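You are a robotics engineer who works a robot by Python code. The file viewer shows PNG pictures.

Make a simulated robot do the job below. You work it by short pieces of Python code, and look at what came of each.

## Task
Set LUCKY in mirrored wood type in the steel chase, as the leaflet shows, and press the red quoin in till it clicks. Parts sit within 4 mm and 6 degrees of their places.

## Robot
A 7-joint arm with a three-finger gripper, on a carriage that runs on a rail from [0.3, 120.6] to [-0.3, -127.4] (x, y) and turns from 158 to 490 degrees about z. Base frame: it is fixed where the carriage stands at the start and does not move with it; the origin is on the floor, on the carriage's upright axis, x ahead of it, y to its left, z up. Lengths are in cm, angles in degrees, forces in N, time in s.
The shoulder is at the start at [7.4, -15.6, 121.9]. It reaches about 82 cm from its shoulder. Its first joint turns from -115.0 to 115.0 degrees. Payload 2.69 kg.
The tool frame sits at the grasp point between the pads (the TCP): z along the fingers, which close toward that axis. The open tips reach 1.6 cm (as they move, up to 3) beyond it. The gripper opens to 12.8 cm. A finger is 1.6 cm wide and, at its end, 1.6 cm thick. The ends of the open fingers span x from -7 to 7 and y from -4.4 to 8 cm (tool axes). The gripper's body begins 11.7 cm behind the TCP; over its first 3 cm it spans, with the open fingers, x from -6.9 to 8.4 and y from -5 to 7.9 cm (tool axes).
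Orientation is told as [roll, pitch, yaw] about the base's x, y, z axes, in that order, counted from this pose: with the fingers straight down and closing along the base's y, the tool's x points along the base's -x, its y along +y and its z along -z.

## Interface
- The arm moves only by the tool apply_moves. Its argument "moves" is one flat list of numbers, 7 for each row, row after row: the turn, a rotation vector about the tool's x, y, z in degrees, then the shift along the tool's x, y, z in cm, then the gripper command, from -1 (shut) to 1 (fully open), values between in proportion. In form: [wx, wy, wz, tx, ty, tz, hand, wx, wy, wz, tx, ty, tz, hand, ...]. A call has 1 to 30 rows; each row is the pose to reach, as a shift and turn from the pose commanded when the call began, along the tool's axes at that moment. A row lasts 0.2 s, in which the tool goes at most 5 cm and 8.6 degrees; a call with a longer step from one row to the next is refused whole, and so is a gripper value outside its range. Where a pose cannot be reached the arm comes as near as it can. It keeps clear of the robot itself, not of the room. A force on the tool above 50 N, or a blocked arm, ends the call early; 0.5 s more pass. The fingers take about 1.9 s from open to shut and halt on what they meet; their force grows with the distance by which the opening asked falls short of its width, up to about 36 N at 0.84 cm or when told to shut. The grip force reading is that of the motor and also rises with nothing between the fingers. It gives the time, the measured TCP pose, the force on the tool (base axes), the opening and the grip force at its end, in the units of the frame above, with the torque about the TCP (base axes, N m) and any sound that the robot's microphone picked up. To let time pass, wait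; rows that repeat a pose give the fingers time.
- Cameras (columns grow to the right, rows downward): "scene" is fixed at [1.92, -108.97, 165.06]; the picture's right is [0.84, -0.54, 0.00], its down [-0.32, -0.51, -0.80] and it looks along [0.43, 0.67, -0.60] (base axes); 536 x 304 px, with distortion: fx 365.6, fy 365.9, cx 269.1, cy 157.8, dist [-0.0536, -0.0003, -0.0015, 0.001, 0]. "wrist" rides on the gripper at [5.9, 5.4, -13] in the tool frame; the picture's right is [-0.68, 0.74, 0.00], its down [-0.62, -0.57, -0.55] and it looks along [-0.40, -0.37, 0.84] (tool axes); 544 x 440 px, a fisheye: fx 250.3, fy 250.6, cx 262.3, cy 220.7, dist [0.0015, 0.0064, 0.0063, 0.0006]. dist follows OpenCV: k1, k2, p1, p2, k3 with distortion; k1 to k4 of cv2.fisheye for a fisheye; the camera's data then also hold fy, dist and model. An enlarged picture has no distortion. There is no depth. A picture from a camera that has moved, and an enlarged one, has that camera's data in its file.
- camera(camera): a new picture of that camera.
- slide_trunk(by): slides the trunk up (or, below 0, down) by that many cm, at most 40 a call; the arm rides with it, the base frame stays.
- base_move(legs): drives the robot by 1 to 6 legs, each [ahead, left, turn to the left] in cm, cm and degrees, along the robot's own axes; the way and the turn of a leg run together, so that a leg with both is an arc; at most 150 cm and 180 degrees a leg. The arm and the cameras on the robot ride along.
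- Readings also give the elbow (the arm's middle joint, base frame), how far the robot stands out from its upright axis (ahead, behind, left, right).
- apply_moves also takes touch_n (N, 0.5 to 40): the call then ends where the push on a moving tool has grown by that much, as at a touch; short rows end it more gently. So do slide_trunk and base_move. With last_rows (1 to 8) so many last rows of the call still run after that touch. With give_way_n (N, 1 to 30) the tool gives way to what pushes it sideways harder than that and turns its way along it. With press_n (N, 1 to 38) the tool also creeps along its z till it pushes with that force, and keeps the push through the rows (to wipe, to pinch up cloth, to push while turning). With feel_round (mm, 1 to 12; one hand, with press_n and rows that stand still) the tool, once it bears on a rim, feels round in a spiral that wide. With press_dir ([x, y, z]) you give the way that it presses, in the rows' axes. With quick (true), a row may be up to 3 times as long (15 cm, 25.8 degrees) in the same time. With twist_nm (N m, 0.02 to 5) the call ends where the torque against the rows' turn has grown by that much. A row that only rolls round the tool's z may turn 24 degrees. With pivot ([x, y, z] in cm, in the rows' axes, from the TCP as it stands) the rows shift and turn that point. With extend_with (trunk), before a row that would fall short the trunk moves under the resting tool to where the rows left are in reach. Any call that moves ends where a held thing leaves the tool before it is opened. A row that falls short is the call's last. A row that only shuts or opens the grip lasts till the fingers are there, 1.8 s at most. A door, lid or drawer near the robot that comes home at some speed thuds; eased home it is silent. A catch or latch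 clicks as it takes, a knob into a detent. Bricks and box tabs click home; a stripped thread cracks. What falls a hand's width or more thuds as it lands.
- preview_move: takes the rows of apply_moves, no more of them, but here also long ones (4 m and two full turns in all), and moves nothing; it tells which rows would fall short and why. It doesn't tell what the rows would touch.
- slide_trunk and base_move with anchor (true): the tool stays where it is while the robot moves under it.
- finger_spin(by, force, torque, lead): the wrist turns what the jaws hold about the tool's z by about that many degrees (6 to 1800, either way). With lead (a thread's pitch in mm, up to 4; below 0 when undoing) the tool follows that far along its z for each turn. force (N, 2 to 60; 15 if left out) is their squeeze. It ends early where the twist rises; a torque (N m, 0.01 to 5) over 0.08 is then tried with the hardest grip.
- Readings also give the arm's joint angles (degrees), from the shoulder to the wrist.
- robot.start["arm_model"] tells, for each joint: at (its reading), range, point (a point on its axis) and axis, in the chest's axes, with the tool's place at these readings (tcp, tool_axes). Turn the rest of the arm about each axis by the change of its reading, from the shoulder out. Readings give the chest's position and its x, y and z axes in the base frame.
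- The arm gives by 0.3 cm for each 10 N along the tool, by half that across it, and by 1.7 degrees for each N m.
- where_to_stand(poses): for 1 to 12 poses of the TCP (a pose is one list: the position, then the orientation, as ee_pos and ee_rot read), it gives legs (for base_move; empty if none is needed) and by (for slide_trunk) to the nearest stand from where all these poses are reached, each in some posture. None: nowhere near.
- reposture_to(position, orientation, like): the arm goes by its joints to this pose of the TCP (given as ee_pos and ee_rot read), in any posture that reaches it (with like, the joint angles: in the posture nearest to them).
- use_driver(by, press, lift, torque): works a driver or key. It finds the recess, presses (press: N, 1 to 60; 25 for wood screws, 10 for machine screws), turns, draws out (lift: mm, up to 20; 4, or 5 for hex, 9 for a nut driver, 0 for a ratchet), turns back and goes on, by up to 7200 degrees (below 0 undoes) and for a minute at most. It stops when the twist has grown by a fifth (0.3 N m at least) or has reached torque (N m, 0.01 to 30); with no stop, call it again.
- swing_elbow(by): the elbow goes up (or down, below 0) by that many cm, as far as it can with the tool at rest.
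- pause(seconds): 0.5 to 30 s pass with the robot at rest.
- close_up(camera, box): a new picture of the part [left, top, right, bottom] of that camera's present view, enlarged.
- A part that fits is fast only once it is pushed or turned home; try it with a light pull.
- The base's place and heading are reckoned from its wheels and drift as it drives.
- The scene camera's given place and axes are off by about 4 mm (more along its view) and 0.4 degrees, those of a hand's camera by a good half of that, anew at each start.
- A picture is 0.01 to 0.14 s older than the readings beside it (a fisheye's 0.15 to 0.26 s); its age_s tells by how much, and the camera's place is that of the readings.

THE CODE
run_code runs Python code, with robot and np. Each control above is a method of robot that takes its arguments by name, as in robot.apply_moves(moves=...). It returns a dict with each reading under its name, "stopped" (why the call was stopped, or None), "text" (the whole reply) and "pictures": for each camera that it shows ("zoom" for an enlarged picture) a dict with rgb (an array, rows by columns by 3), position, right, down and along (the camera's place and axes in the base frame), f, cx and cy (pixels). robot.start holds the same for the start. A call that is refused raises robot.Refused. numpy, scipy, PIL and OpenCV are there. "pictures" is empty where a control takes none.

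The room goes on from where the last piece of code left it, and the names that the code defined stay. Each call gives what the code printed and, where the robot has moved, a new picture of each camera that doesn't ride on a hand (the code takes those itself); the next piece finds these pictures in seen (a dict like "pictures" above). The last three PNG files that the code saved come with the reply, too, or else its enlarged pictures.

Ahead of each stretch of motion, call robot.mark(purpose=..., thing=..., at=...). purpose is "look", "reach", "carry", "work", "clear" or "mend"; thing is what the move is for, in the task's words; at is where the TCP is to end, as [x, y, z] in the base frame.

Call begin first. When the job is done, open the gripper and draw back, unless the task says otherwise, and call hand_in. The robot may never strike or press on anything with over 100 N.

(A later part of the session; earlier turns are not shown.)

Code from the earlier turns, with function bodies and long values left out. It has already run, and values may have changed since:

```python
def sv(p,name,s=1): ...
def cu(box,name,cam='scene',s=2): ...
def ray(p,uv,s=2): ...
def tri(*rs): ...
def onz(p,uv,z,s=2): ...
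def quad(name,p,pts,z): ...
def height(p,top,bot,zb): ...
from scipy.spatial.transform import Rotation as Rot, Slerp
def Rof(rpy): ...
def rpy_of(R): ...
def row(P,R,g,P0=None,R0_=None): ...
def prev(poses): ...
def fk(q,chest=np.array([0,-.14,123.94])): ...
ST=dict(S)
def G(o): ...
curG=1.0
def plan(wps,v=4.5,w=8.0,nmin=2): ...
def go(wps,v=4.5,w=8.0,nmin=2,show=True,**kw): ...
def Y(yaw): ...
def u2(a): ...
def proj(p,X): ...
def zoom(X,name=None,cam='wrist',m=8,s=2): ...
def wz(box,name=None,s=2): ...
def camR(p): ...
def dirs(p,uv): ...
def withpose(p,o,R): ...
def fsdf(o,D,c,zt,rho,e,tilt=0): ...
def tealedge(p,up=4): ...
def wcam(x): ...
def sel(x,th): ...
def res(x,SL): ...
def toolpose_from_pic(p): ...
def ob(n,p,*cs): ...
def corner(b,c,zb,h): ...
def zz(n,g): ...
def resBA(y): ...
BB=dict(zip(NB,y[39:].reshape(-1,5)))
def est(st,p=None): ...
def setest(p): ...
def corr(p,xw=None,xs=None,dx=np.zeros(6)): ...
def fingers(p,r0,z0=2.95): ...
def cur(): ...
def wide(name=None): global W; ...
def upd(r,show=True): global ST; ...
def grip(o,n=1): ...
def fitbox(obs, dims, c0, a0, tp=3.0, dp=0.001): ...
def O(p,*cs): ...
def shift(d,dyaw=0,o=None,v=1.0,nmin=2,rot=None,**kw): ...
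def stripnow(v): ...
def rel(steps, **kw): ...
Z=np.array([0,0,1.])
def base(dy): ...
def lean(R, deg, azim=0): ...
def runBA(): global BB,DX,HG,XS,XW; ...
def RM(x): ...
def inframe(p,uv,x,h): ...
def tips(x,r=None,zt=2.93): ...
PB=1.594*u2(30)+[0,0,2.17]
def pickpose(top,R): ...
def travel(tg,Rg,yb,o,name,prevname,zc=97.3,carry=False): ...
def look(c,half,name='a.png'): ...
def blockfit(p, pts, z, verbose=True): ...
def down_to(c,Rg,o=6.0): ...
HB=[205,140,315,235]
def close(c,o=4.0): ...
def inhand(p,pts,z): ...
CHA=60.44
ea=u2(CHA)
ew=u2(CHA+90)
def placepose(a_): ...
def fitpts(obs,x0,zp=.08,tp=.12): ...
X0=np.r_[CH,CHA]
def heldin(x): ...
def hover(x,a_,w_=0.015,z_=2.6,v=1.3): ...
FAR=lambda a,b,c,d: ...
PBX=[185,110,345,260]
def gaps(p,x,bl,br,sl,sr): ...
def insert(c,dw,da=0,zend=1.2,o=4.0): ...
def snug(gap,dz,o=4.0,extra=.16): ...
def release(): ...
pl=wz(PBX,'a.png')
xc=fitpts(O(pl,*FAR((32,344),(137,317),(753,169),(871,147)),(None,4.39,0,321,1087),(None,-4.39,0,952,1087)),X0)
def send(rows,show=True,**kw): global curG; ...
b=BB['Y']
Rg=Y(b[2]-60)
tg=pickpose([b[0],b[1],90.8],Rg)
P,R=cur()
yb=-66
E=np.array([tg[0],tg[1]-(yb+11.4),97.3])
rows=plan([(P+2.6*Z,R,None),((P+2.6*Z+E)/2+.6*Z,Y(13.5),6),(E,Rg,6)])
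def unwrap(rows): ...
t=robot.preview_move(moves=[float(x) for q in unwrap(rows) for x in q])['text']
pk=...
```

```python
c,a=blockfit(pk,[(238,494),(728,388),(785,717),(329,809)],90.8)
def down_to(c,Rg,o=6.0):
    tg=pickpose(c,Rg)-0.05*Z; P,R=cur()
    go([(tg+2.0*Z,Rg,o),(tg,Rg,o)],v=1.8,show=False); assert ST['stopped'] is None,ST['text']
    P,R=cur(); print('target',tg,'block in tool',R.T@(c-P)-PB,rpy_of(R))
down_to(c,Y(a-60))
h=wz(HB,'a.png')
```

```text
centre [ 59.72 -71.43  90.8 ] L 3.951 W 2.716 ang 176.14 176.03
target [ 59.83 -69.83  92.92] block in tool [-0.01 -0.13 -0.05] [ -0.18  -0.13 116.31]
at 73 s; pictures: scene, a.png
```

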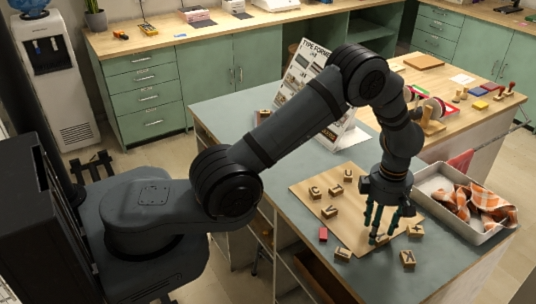

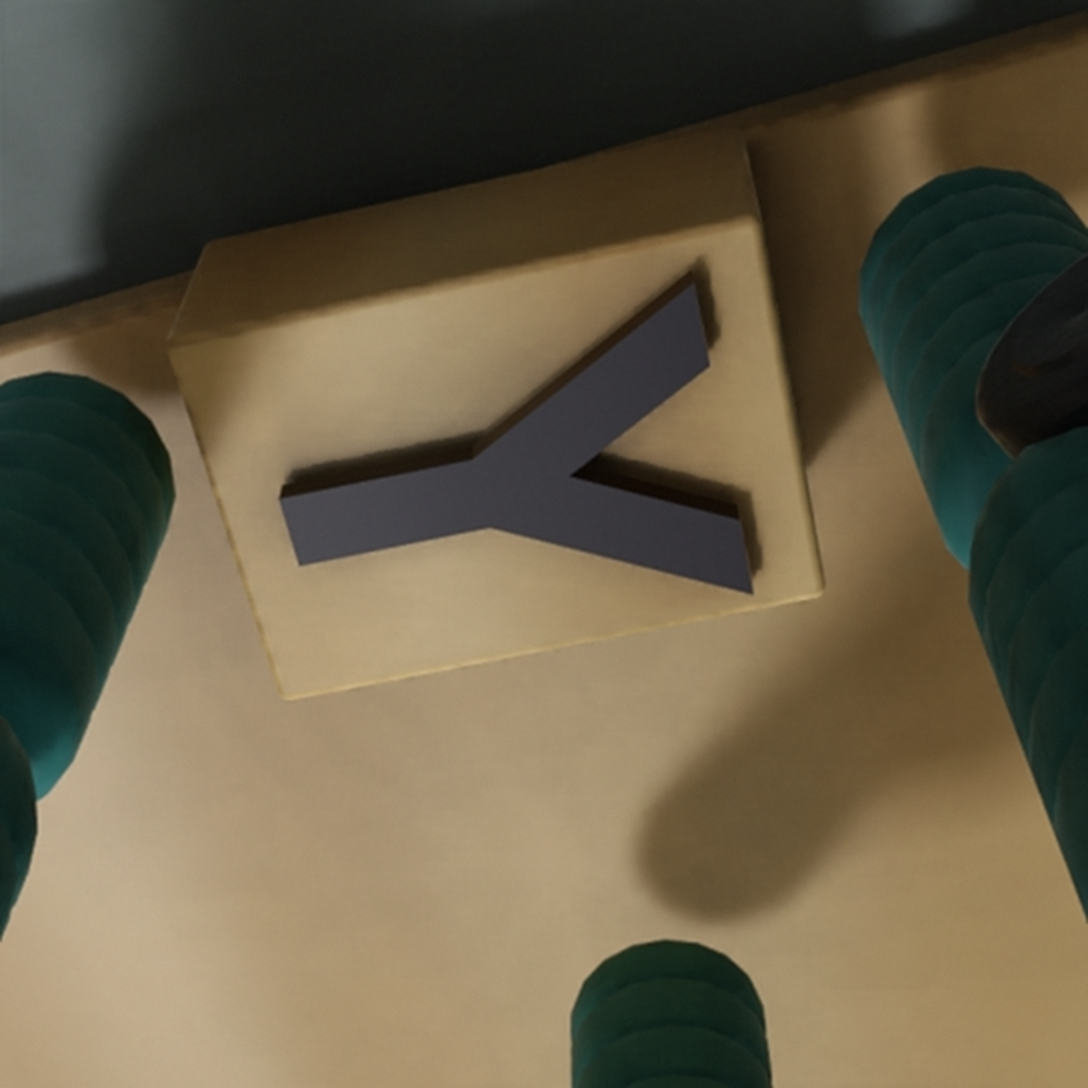

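```python
rel([(0*Z,4.0)])
h=wz(HB,'a.png')
```

```text
time_s: 73.9 | ee_pos: [59.72, -69.89, 92.87] | ee_rot: [-0.1, -0.1, 115.8] | ft_force: [0.0, 0.3, 0.9] | mean force: [0.02, -0.29, 0.13] | moment: [0.01, 0.02, 0.03] | opening: 4.8 | gripper_force: 28.0 | joint angles: [29.2, -22.3, 52.1, 95.8, -9.1, 37.1, -131.5] | joints allow a turn about the tool's z of: [320.0, -40.0] | robot x, y, heading: [-0.27, -58.85, 0.9] | chest position: [-0.13, -58.52, 123.85]
  EST [ 59.77 -69.87  92.9 ] [ -0.16  -0.14 115.81]
at 74 s; pictures: scene, a.png
```

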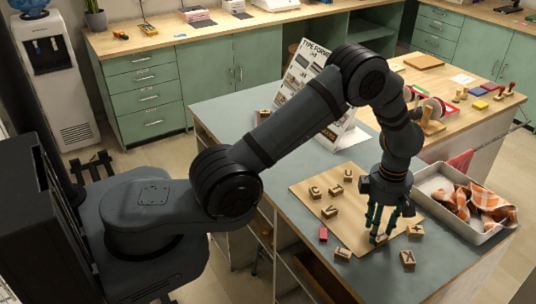

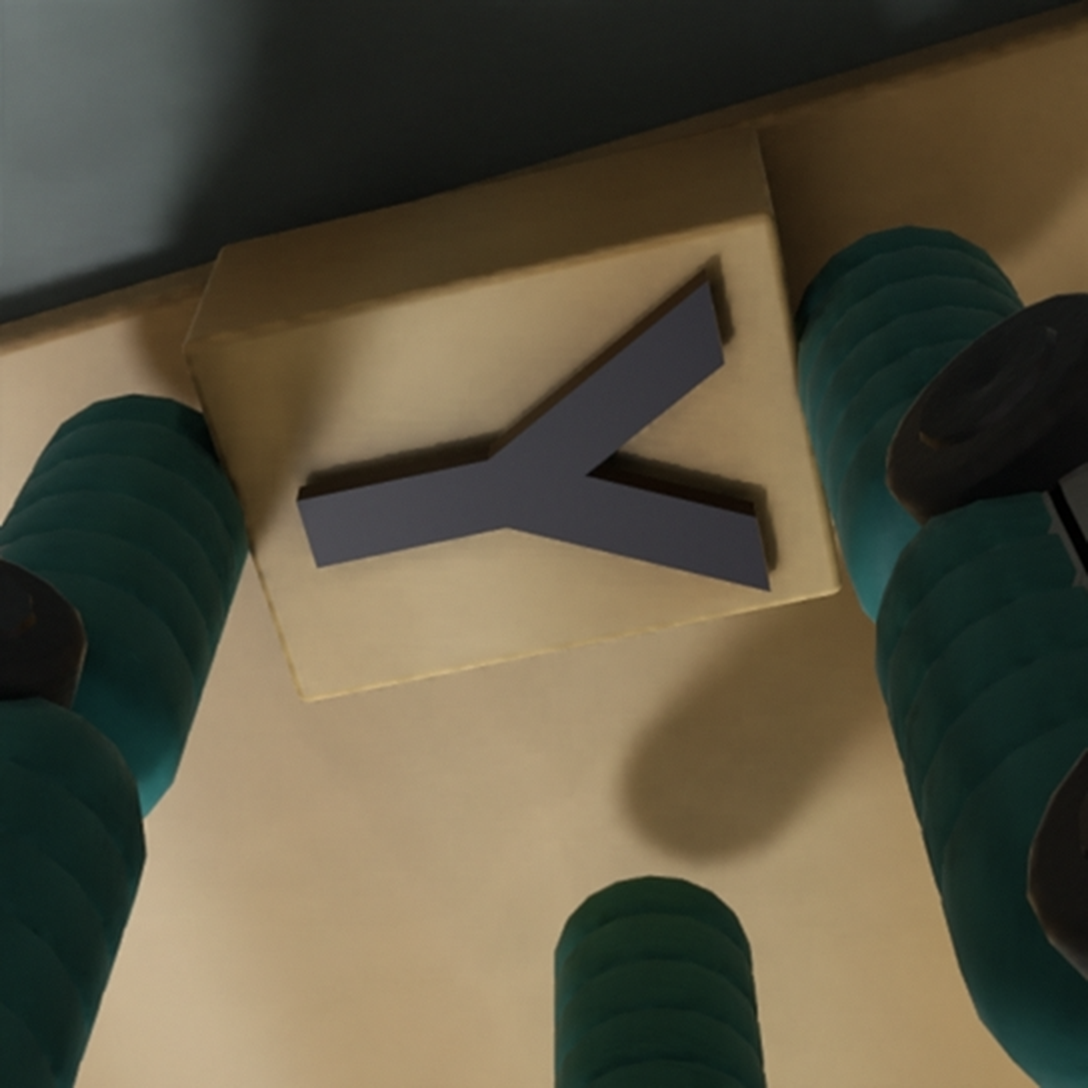

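```python
HELD=inhand(h,[(182,349),(774,210),(840,591),(303,703)],90.78)
AEND=7.62; BW=2.73
tg=placepose(AEND-BW/2-.4)
travel(tg,(Y(13.5),Y(CHA-150)),-17,None,'Y block',None,carry=True)
CBX=[170,60,380,270]
pl=wz(CBX,'a.png')
```

```text
centre [ 59.64 -71.31  90.78] L 3.939 W 2.74 ang 176.52 176.11
in tool [-0.13 -0.05 -0.05] yaw off 0.5681176808634802
time_s: 82.7 | ee_pos: [65.15, -3.48, 97.09] | ee_rot: [0.0, -0.3, -88.7] | ft_force: [-0.3, 0.6, 0.8] | moment: [-0.01, 0.03, -0.01] | opening: 4.8 | gripper_force: 28.3 | joint angles: [-13.5, 3.5, 53.6, 78.3, -15.4, 56.1, 85.7] | robot x, y, heading: [-0.3, -16.47, 1.3] | chest position: [0.08, -16.48, 123.86]
  EST [65.18 -3.57 97.14] [  0.04  -0.37 -88.73]
at 83 s; pictures: scene, a.png
```

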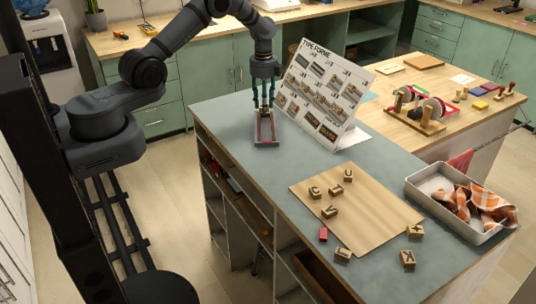

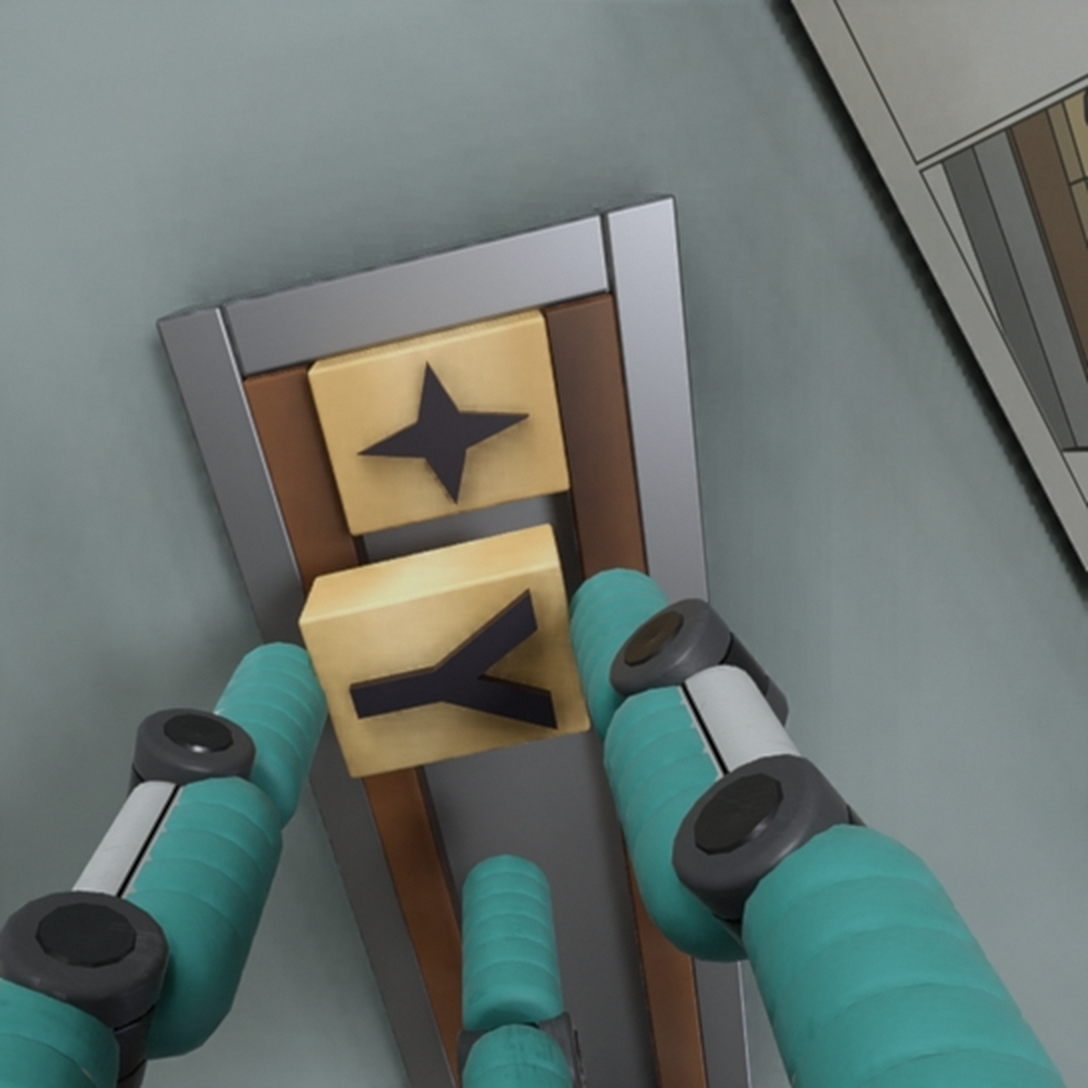

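```python
def hover(x,a_,w_=0.015,z_=2.6,v=1.3):
    c,rv=heldin(x); P,R=cur(); Rn=Rot.from_rotvec(-np.radians(RM(x)@rv)).as_matrix()@R
    tg=x[:3]+RM(x)@[a_,w_,z_]-Rn@HELD[0]
    go([(tg+1.1*Z,Rn),(tg,Rn)],v=v,show=False); assert ST['stopped'] is None,ST['text']; print(ST['ft_force']); heldin(x)
xc=fitpts(O(pl,*FAR((156,321),(223,305),(605,213),(676,195)),(None,4.39,0,411,1087),(None,-4.39,0,753,1087)),X0)
hover(xc,AEND-BW/2-.4)
PBX=[180,90,340,250]
pl=wz(PBX,'a.png')
```

```text
res px [ 0.3  0.1 -0.2  0.  -0.5 -0.2  0.3  0.   0.6 -0.8] 
  chase [63.24 -7.93 90.27 60.45  0.01  0.01]
held top centre [6.19 0.46 4.75] rot [-0.29  0.09  1.39]
[-0.6, -0.7, -0.3]
held top centre [5.83 0.12 2.62] rot [0.15 0.1  0.05]
at 83 s; pictures: scene, a.png
```

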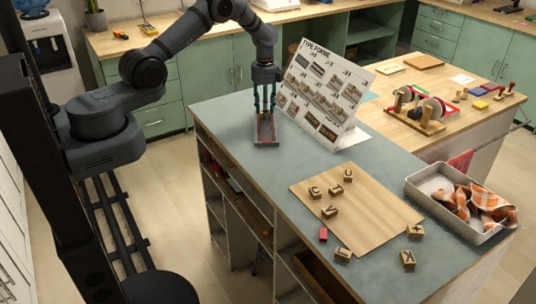

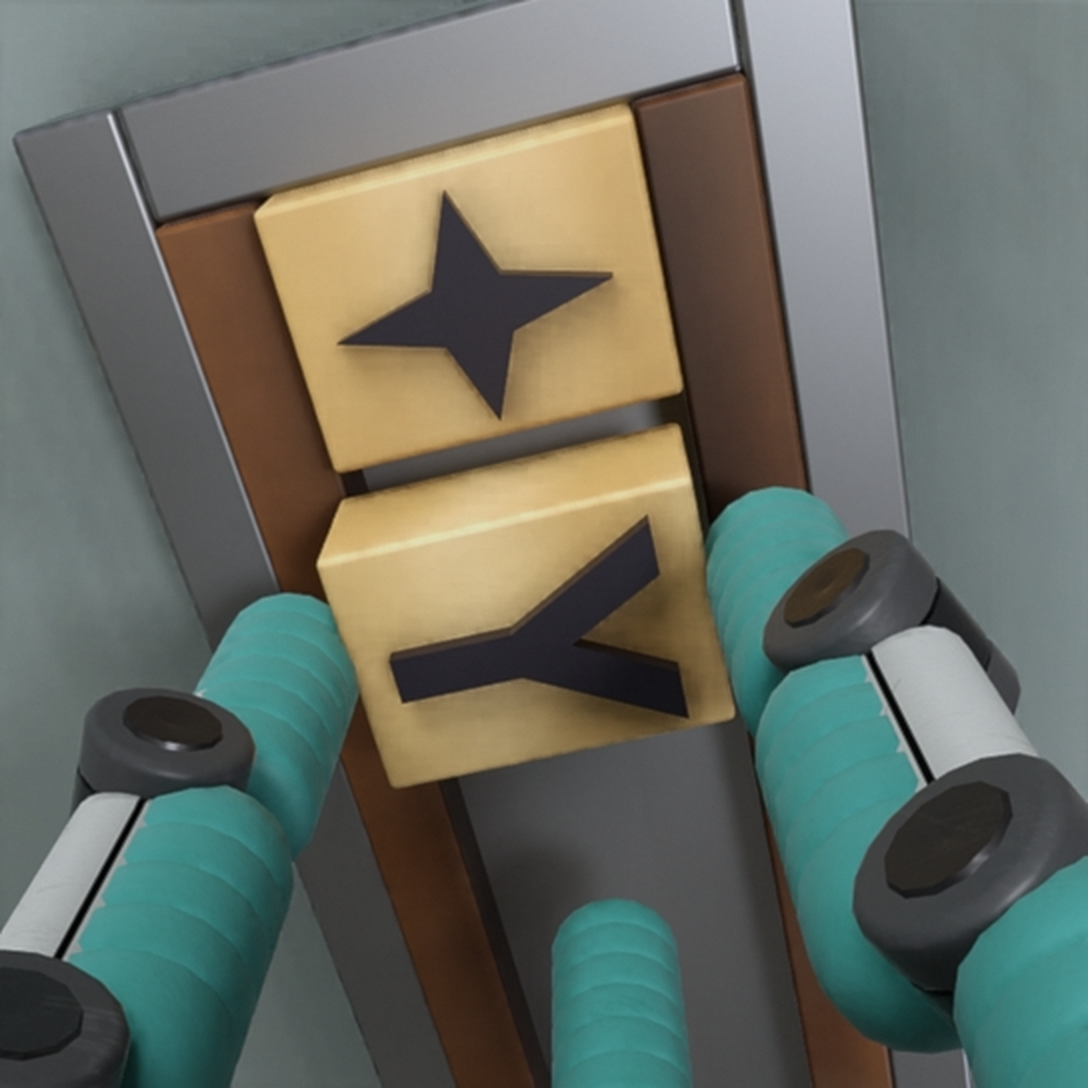

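```python
LO=lambda *uv:[(None,4.39,0,*q) for q in uv]; RO=lambda *uv:[(None,-4.39,0,*q) for q in uv]
xc=fitpts(O(pl,(11.53,4.39,0,13,135),(11.53,3.22,0,120,107),(10.38,-3.22,0,744,71),*LO((209,644),(385,1087)),*RO((855,0),(912,538),(973,1087))),X0)
c,dw=gaps(pl,xc,(344,498),(680,421),[(342,477),(440,783),(530,1087)],[(686,398),(752,745),(809,1087)])
print([inframe(pl,uv,xc,1.05).round(2).tolist() for uv in ((253,214),(630,105),(683,392),(337,474))])
assert abs(dw)<.25
insert(c,dw,zend=1.28)
pl=wz(PBX,'a.png')
```

```text
res px [ 0.4  0.4 -1.2  0.2  0.6 -0.7  1.2 -0.4 -0.3  0.1 -0.7] 
  chase [63.24 -7.92 90.2  60.49 -0.    0.  ]
held top centre [5.82 0.11 2.68] rot [0.16 0.11 0.02]
bottom corners [7.224, 2.031, 0.684] [7.207, -1.895, 0.684] 
strip L [[7.355, 2.065], [3.177, 2.052], [-2.162, 2.144]] strip R [[7.332, -2.013], [2.8, -2.04], [-3.113, -1.957]]
dw -0.061
[[10.34, 1.96, 1.05], [10.43, -1.98, 1.05], [7.61, -1.98, 1.05], [7.61, 1.94, 1.05]]
time_s: 85.4 | ee_pos: [65.5, -4.08, 93.6] | ee_rot: [-0.4, -0.2, -90.0] | ft_force: [-0.4, -0.2, -1.0] | moment: [-0.01, -0.01, 0.02] | opening: 4.8 | gripper_force: 28.5 | joint angles: [-13.2, 4.1, 58.9, 76.5, -13.9, 52.4, 86.9] | joints allow a turn about the tool's z of: [90.0, -260.0] | robot x, y, heading: [-0.3, -16.44, 1.3] | chest position: [0.05, -16.49, 123.86]
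  EST [65.49 -4.17 93.6 ] [ -0.37  -0.13 -90.02]
held top centre [ 5.81 -0.13  1.27] rot [0.2  0.1  0.06]
at 85 s; pictures: scene, a.png
```

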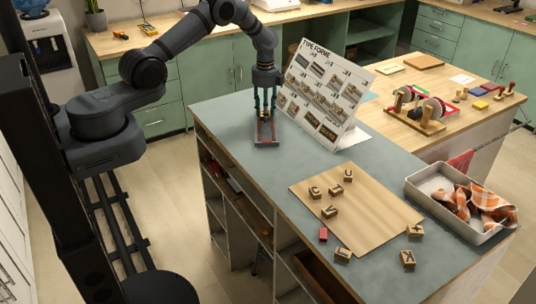

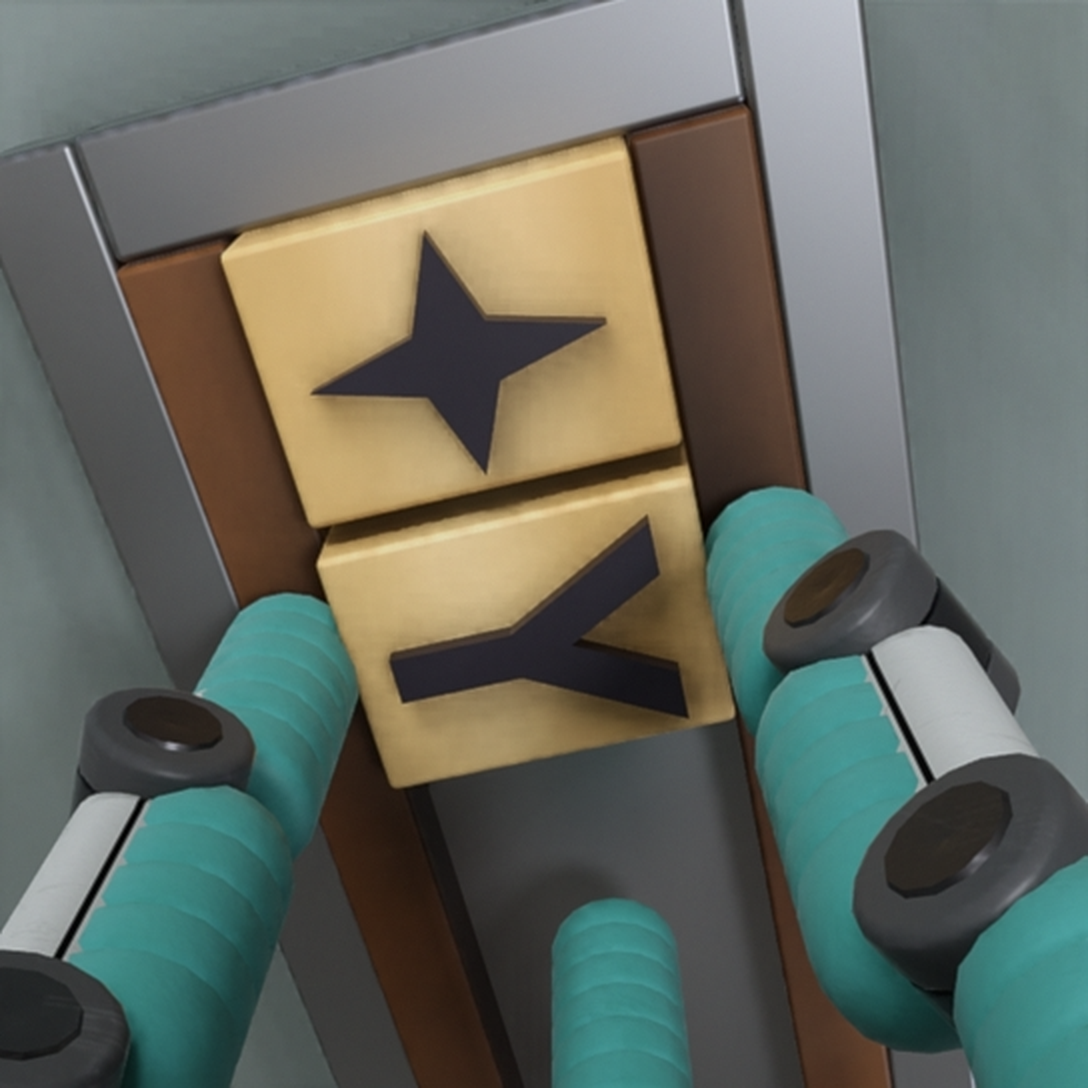

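```python
snug(7.61-BW/2-5.81,-0.05)
robot.mark(purpose='clear',thing='Y block',at=[float(v) for v in cur()[0]+3*Z])
release()
pl=wz([165,80,345,260],'a.png')
```

```text
time_s: 86.8 | ee_pos: [65.56, -3.73, 93.52] | ee_rot: [-0.4, -0.3, -90.0] | ft_force: [-0.4, -1.3, -1.3] | moment: [-0.01, 0.04, 0.01] | opening: 4.8 | gripper_force: 28.3 | joint angles: [-13.4, 4.0, 59.2, 75.8, -14.2, 53.0, 87.0] | joints allow a turn about the tool's z of: [90.0, -260.0] | robot x, y, heading: [-0.3, -16.43, 1.3] | chest position: [0.05, -16.51, 123.86] | stopped in row 4: the force on the tool changed by as much as was asked; the commanded pose now lies on the row's line, as far along as the tool got
  EST [65.56 -3.86 93.59] [ -0.41  -0.26 -89.98]
held top centre [ 6.11 -0.04  1.27] rot [0.17 0.22 0.1 ]
at 87 s; pictures: scene, a.png
```

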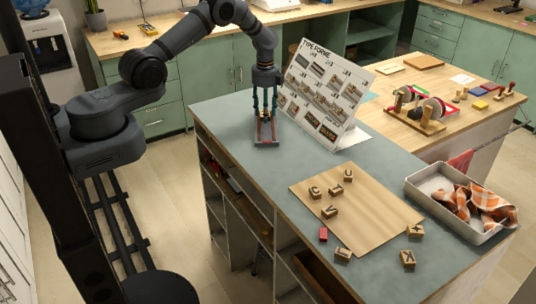

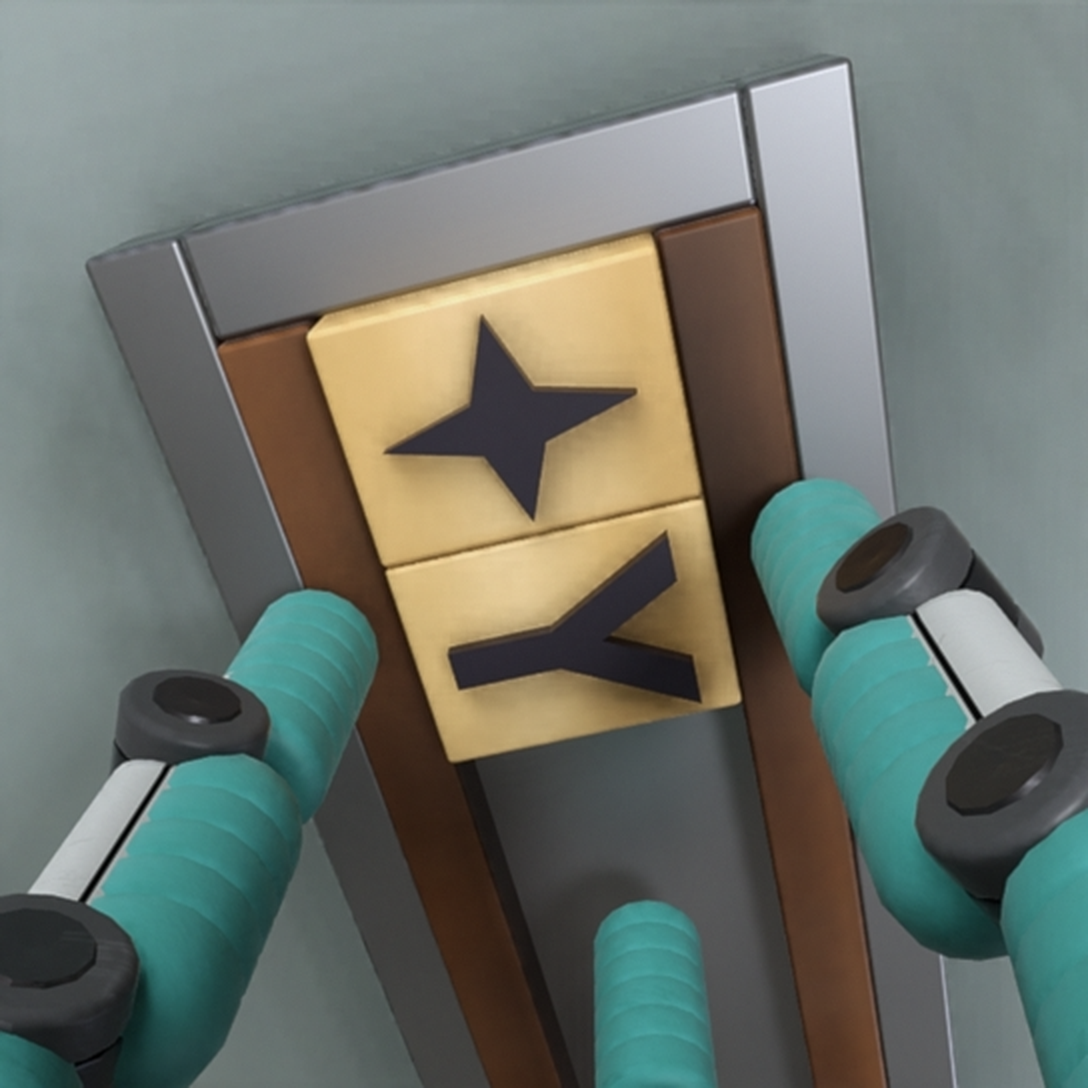

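```python
xc=fitpts(O(pl,*FAR((84,264),(182,237),(745,88),(852,58)),*LO((427,1087)),*RO((955,1087))),X0)
print([inframe(pl,uv,xc,1.05).round(2).tolist() for uv in ((385,570),(704,497),(743,703),(449,765))])
b=BB['K']; Rg=Y(b[2]-60); tg=pickpose([b[0],b[1],90.27],Rg)
travel(tg,Rg,-63,6.0,'K block','Y block',zc=97)
pk=look([b[0],b[1],90.0],4.5)
```

```text
res px [ 1.2 -0.6 -0.1  0.2 -1.  -0.2  0.1  0.3 -1.   1.1] 
  chase [63.21 -8.   90.2  60.45  0.01 -0.1 ]
[[7.61, 1.94, 1.05], [7.61, -2.01, 1.05], [4.85, -2.01, 1.05], [4.83, 1.95, 1.05]]
time_s: 93.4 | ee_pos: [62.22, -80.31, 97.24] | ee_rot: [0.0, -0.3, -1.8] | ft_force: [-0.1, 0.6, -0.5] | moment: [-0.07, -0.02, 0.0] | opening: 5.9 | gripper_force: 0.1 | joint angles: [19.8, -1.4, 50.3, 85.6, -13.2, 51.1, -28.6] | robot x, y, heading: [-0.22, -63.59, 1.5] | chest position: [-0.22, -63.3, 123.92]
  EST [ 62.18 -80.42  97.23] [ 0.02 -0.28 -1.73]
at 93 s; pictures: scene, a.png
```

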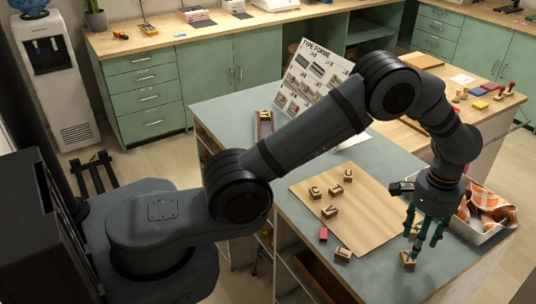

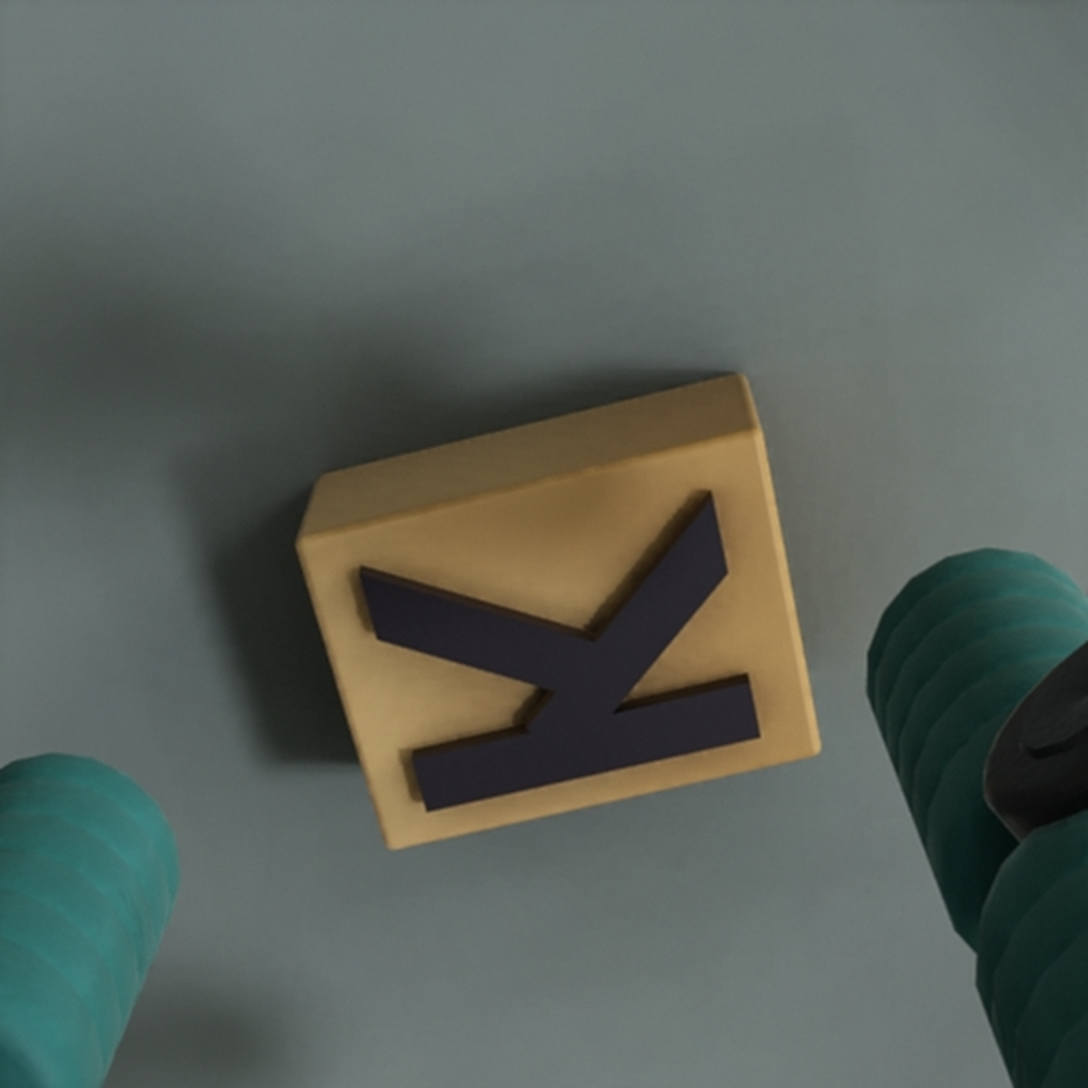

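```python
def pick(c,Rg):
    down_to(c,Rg); P,R=cur(); e=R.T@(c-P)-PB
    if np.linalg.norm(e[:2])<.22 and -.09<e[2]<.11: rel([(0*Z,4.0)])
    else: close(c)
c,a=blockfit(pk,[(294,542),(762,428),(822,752),(388,851)],90.27)
pick(c,Y(a-60))
h=wz(HB,'a.png')
```

```text
centre [ 61.29 -79.61  90.27] L 3.956 W 2.834 ang 59.11 59.01
target [ 62.66 -80.43  92.39] block in tool [-0.12  0.18  0.03] [ 0.11 -0.13 -0.92]
time_s: 95.8 | ee_pos: [62.58, -80.56, 92.34] | ee_rot: [0.1, -0.1, -0.9] | ft_force: [-0.5, 0.2, 0.3] | mean force: [-0.29, -0.13, -0.1] | moment: [0.03, 0.02, 0.0] | opening: 4.81 | gripper_force: 27.1 | joint angles: [19.6, -1.2, 57.6, 83.4, -11.6, 45.2, -27.7] | joints allow a turn about the tool's z of: [210.0, -150.0] | robot x, y, heading: [-0.07, -63.7, 1.7] | chest position: [-0.17, -63.41, 124.0]
  EST [ 62.51 -80.61  92.47] [ 0.1  -0.14 -0.9 ]
at 96 s; pictures: scene, a.png
```

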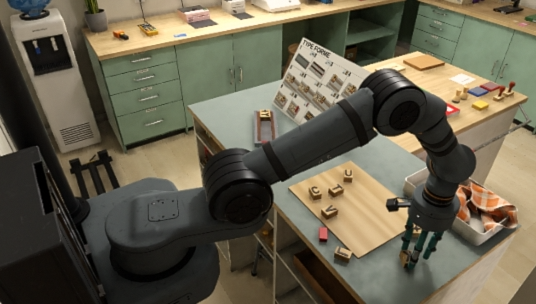

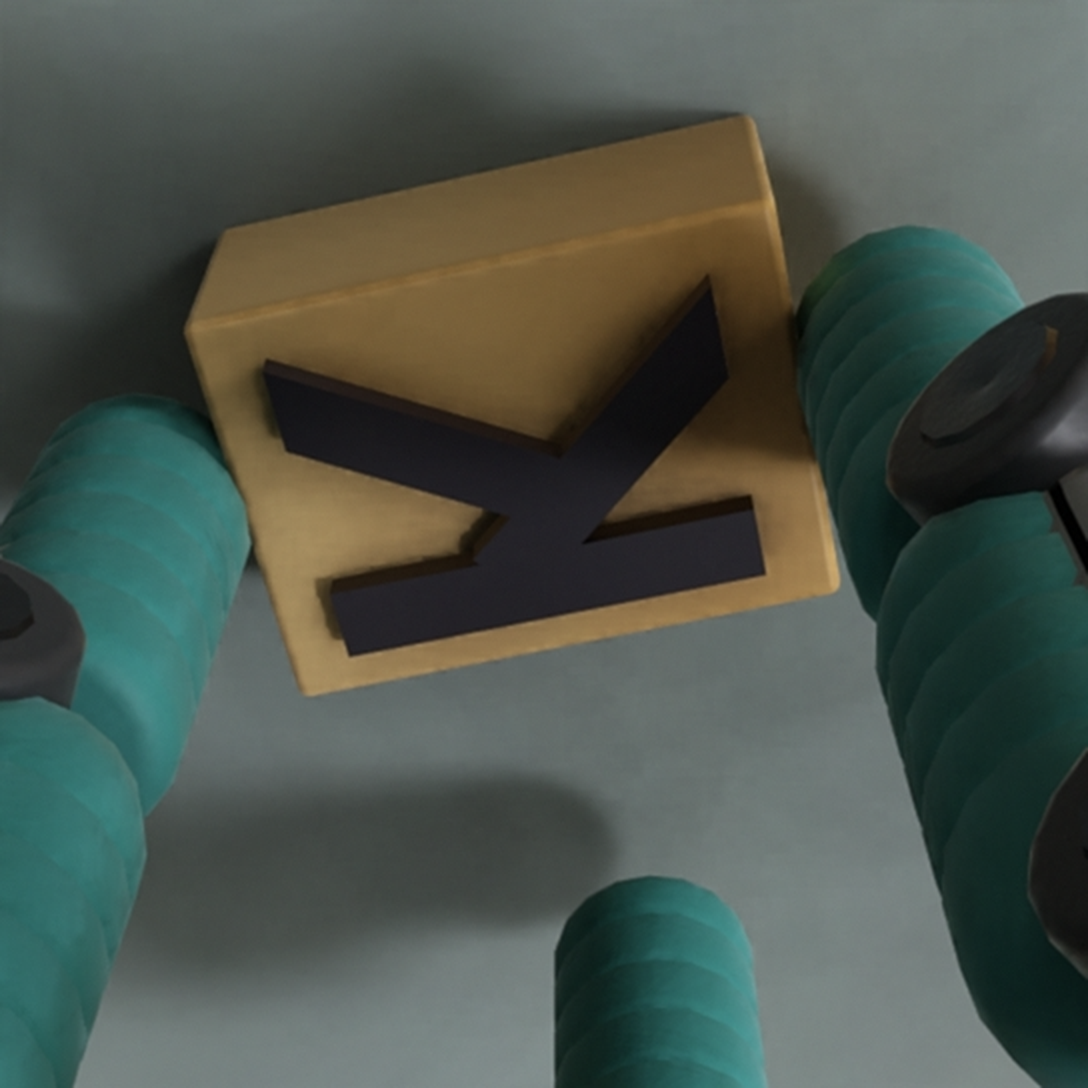

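```python
HELD=inhand(h,[(183,329),(773,198),(840,590),(304,698)],90.26)
AEND=4.84; BW=2.84
tg=placepose(AEND-BW/2-.4)
travel(tg,Y(CHA-150),-21,None,'K block',None,carry=True)
CBX=[160,40,380,260]
pl=wz(CBX,'a.png')
```

```text
centre [ 61.26 -79.82  90.26] L 3.932 W 2.835 ang 59.11 59.04
in tool [-0.11 -0.03  0.03] yaw off -0.00793280786183459
time_s: 101.7 | ee_pos: [63.81, -6.83, 97.11] | ee_rot: [0.0, 0.1, -89.0] | ft_force: [-0.2, -0.2, 0.0] | moment: [0.04, -0.03, 0.01] | opening: 4.81 | gripper_force: 27.6 | joint angles: [-15.6, 5.3, 52.1, 81.9, -13.9, 53.6, 87.1] | robot x, y, heading: [0.02, -21.38, 2.3] | chest position: [-0.11, -21.29, 123.84]
  EST [63.87 -6.87 97.11] [  0.02   0.19 -89.06]
at 102 s; pictures: scene, a.png
```

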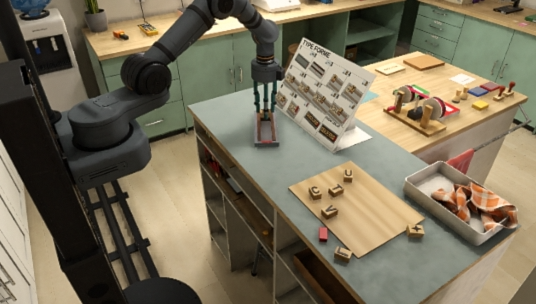

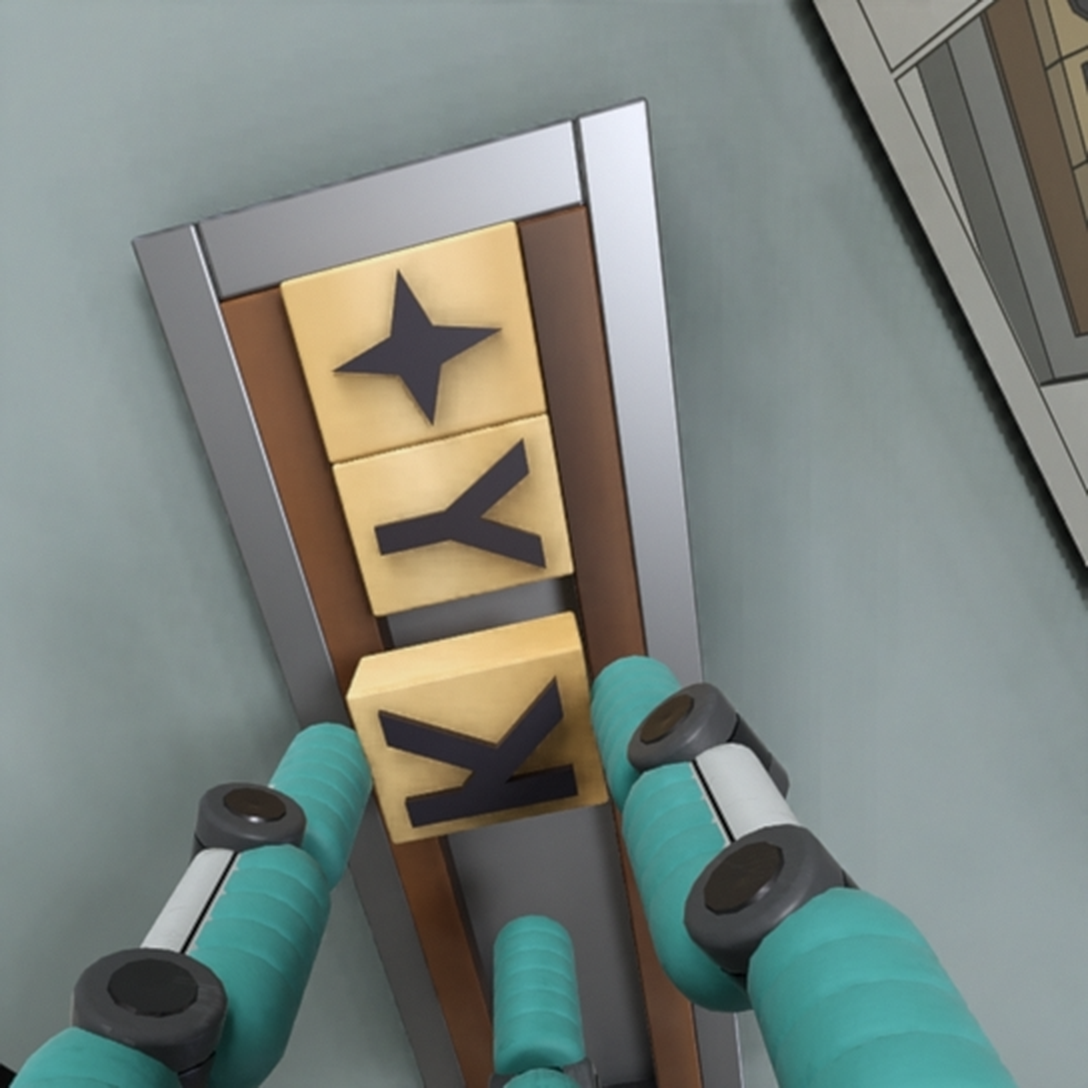

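```python
xc=fitpts(O(pl,*FAR((130,241),(197,221),(577,118),(648,97)),*LO((300,727),(424,1087)),*RO((704,682),(745,1087))),X0)
hover(xc,AEND-BW/2-.4)
PBX=[175,90,345,255]
pl=wz(PBX,'a.png')
```

```text
res px [ 0.8 -0.7 -0.2  0.4 -0.9 -0.2  0.   0.3 -0.   0.2  0.4 -0.3] 
  chase [63.18 -8.35 90.35 60.37  0.01 -0.02]
held top centre [3.11 0.12 4.55] rot [ 0.23 -0.22  0.57]
[-0.1, -0.2, -0.7]
held top centre [3.23 0.14 2.55] rot [-0.04 -0.1   0.  ]
at 102 s; pictures: scene, a.png
```

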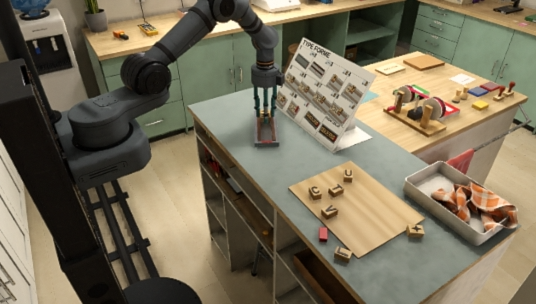

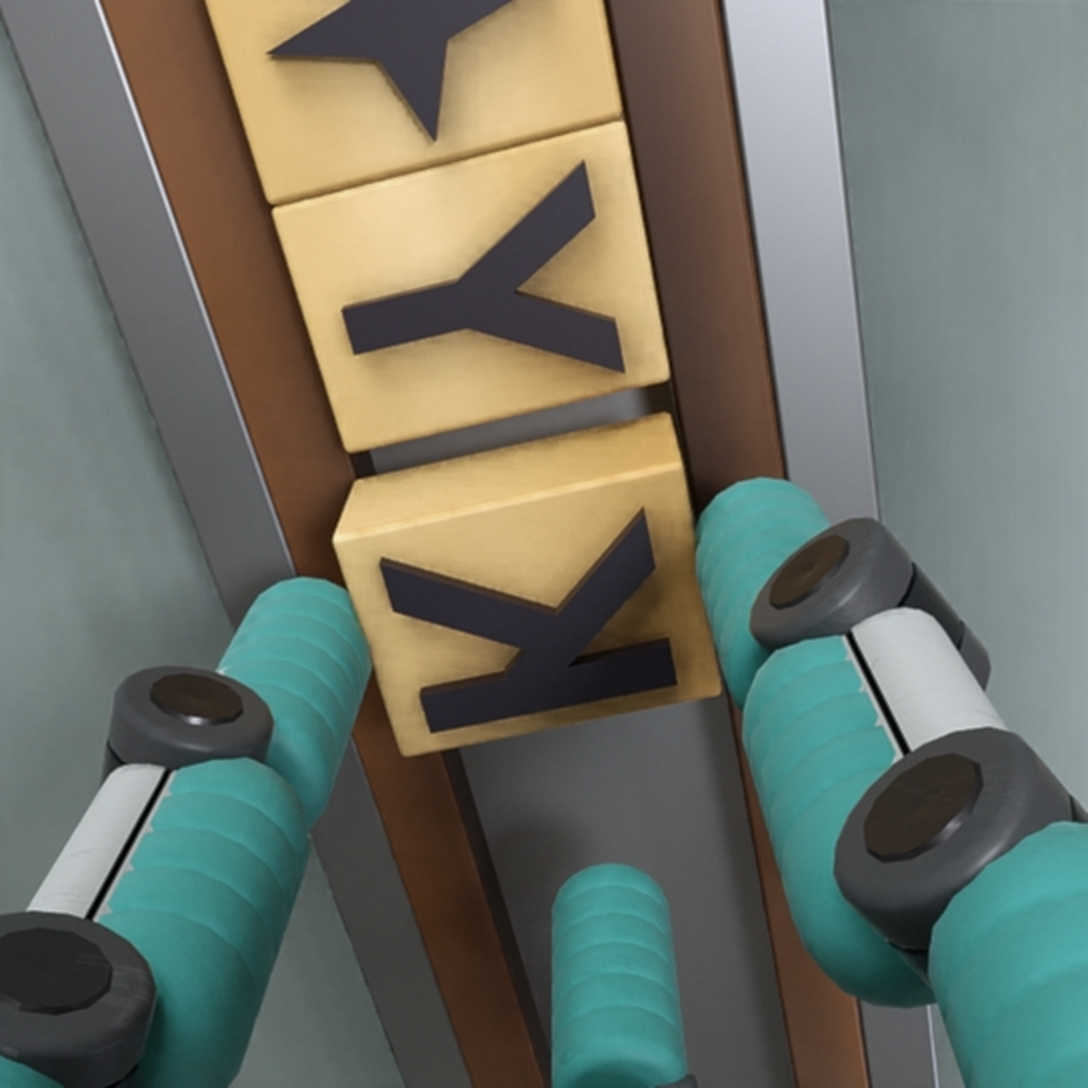

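```python
NE=lambda *uv:[(AEND,None,1.05,*q) for q in uv]
xc=fitpts(O(pl,*NE((346,454),(670,381)),*LO((0,18),(232,627),(400,1087)),*RO((827,0),(882,521),(941,1087))),np.r_[xc[:2],90.25,CHA])
c,dw=gaps(pl,xc,(354,479),(667,410),[(352,458),(443,752),(541,1070)],[(674,390),(731,700),(793,1087)])
assert abs(dw)<.25
r=insert(c,dw+.02,da=-.05,zend=1.22)
pl=wz(PBX,'a.png')
```

```text
res px [ 0.3 -0.3 -0.1 -0.9  2.   0.6 -0.1 -0.6] 
  chase [63.23 -8.08 90.23 60.42 -0.01  0.06]
held top centre [2.97 0.05 2.68] rot [-0.03 -0.18 -0.05]
bottom corners [4.437, 2.005, 0.676] [4.412, -1.901, 0.676] 
strip L [[4.591, 2.032], [0.334, 2.018], [-5.707, 2.004]] strip R [[4.524, -2.035], [0.241, -2.067], [-6.99, -1.974]]
dw -0.052
time_s: 104.0 | ee_pos: [64.05, -6.93, 94.63] | ee_rot: [0.1, 0.0, -89.6] | ft_force: [-0.9, -0.1, 0.1] | moment: [-0.03, 0.0, 0.02] | opening: 4.81 | gripper_force: 27.5 | joint angles: [-15.9, 5.9, 55.1, 82.5, -13.1, 49.2, 89.0] | joints allow a turn about the tool's z of: [90.0, -270.0] | robot x, y, heading: [0.2, -21.23, 1.9] | chest position: [-0.02, -20.97, 123.84] | stopped in row 5: the force on the tool changed by as much as was asked; the commanded pose now lies on the row's line, as far along as the tool got
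  EST [63.91 -6.9  94.61] [  0.14  -0.09 -89.63]
held top centre [ 2.85 -0.05  2.18] rot [-0.01 -0.12 -0.06]
at 104 s; pictures: scene, a.png
```

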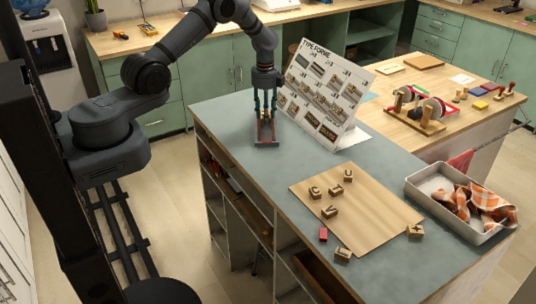

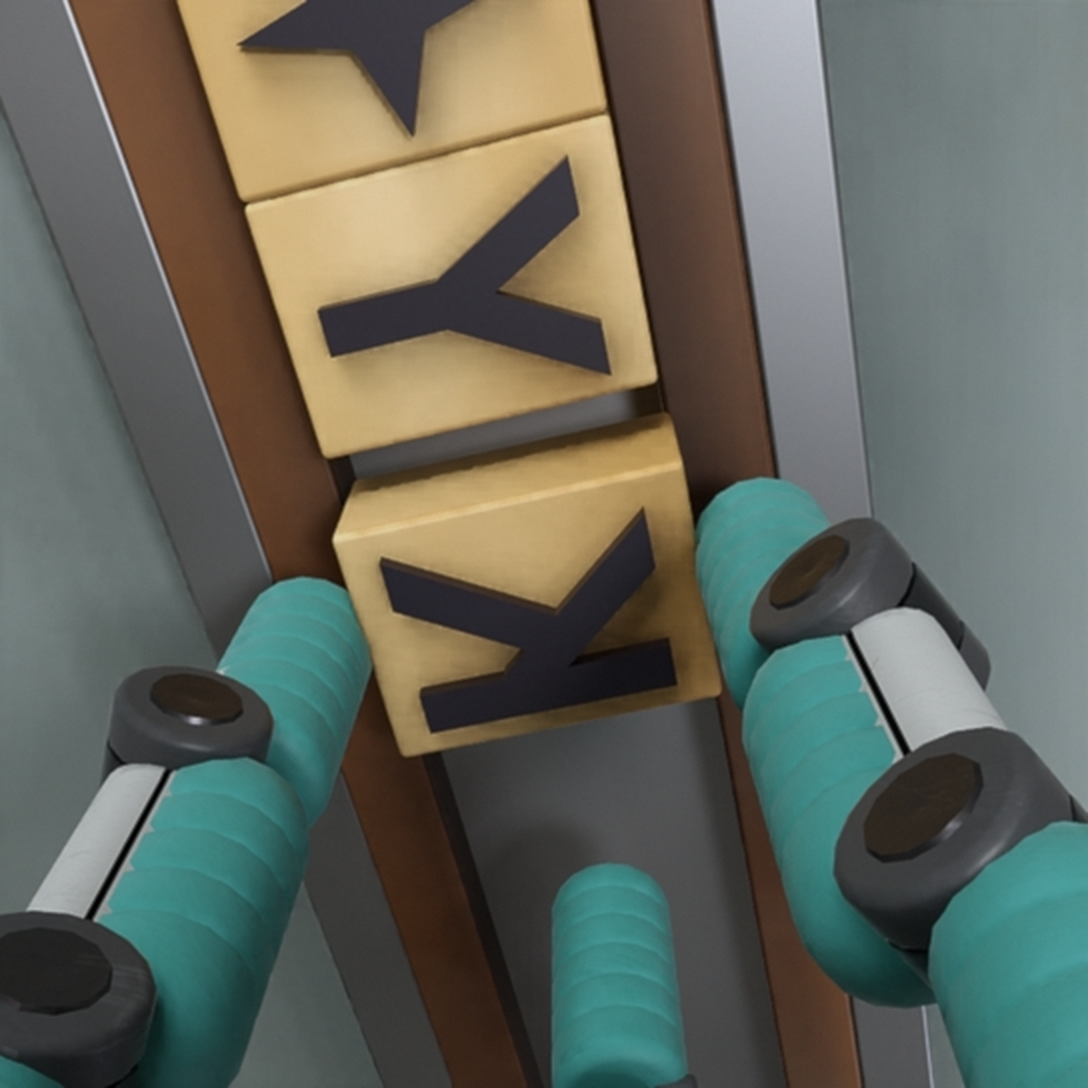

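```python
xc=fitpts(O(pl,*NE((324,459),(658,381)),*LO((0,103),(217,664),(387,1087)),*RO((818,0),(874,519),(937,1087))),np.r_[xc[:2],90.2,CHA])
c,dw=gaps(pl,xc,(354,479),(667,410),[(331,463),(424,757),(530,1087)],[(659,390),(718,700),(785,1087)])
```

```text
res px [ 0.  -0.  -0.5  1.3 -0.3 -0.1  0.2 -0.2] 
  chase [63.18 -8.04 90.2  60.64 -0.    0.01]
held top centre [ 2.84 -0.12  2.21] rot [-0.01 -0.07 -0.28]
bottom corners [4.309, 1.835, 0.211] [4.269, -2.071, 0.211] 
strip L [[4.582, 2.031], [0.42, 2.043], [-5.764, 2.036]] strip R [[4.541, -2.02], [0.37, -2.038], [-6.692, -1.965]]
dw 0.122
at 104 s; pictures: none, as the robot has not moved
```

```python
def reinsert(c,dw,zend=1.22,da=.05,o=4.0):
    d=dw*ew+da*ea; D=max(c[2],2.27)-zend
    r=rel([(d*.7+.05*Z,o),(d+.05*Z,o)]+[(d-s*Z,o) for s in [.08,.25]+list(np.linspace(.25,D,4)[1:])],touch_n=2.5); heldin(xc); return r
r=reinsert(c,.15)
pl=wz(PBX,'a.png')
```

```text
time_s: 105.8 | ee_pos: [63.88, -6.86, 93.56] | ee_rot: [0.3, 0.0, -89.7] | ft_force: [0.3, 0.4, -0.4] | moment: [0.01, -0.02, 0.0] | opening: 4.81 | gripper_force: 27.1 | joint angles: [-16.0, 6.0, 56.4, 82.6, -12.7, 47.5, 89.5] | joints allow a turn about the tool's z of: [90.0, -270.0] | robot x, y, heading: [0.2, -21.23, 1.9] | chest position: [-0.02, -20.96, 123.84]
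  EST [63.84 -6.88 93.61] [  0.24  -0.07 -89.66]
held top centre [ 2.82 -0.05  1.21] rot [-0.09 -0.14 -0.3 ]
at 106 s; pictures: scene, a.png
```

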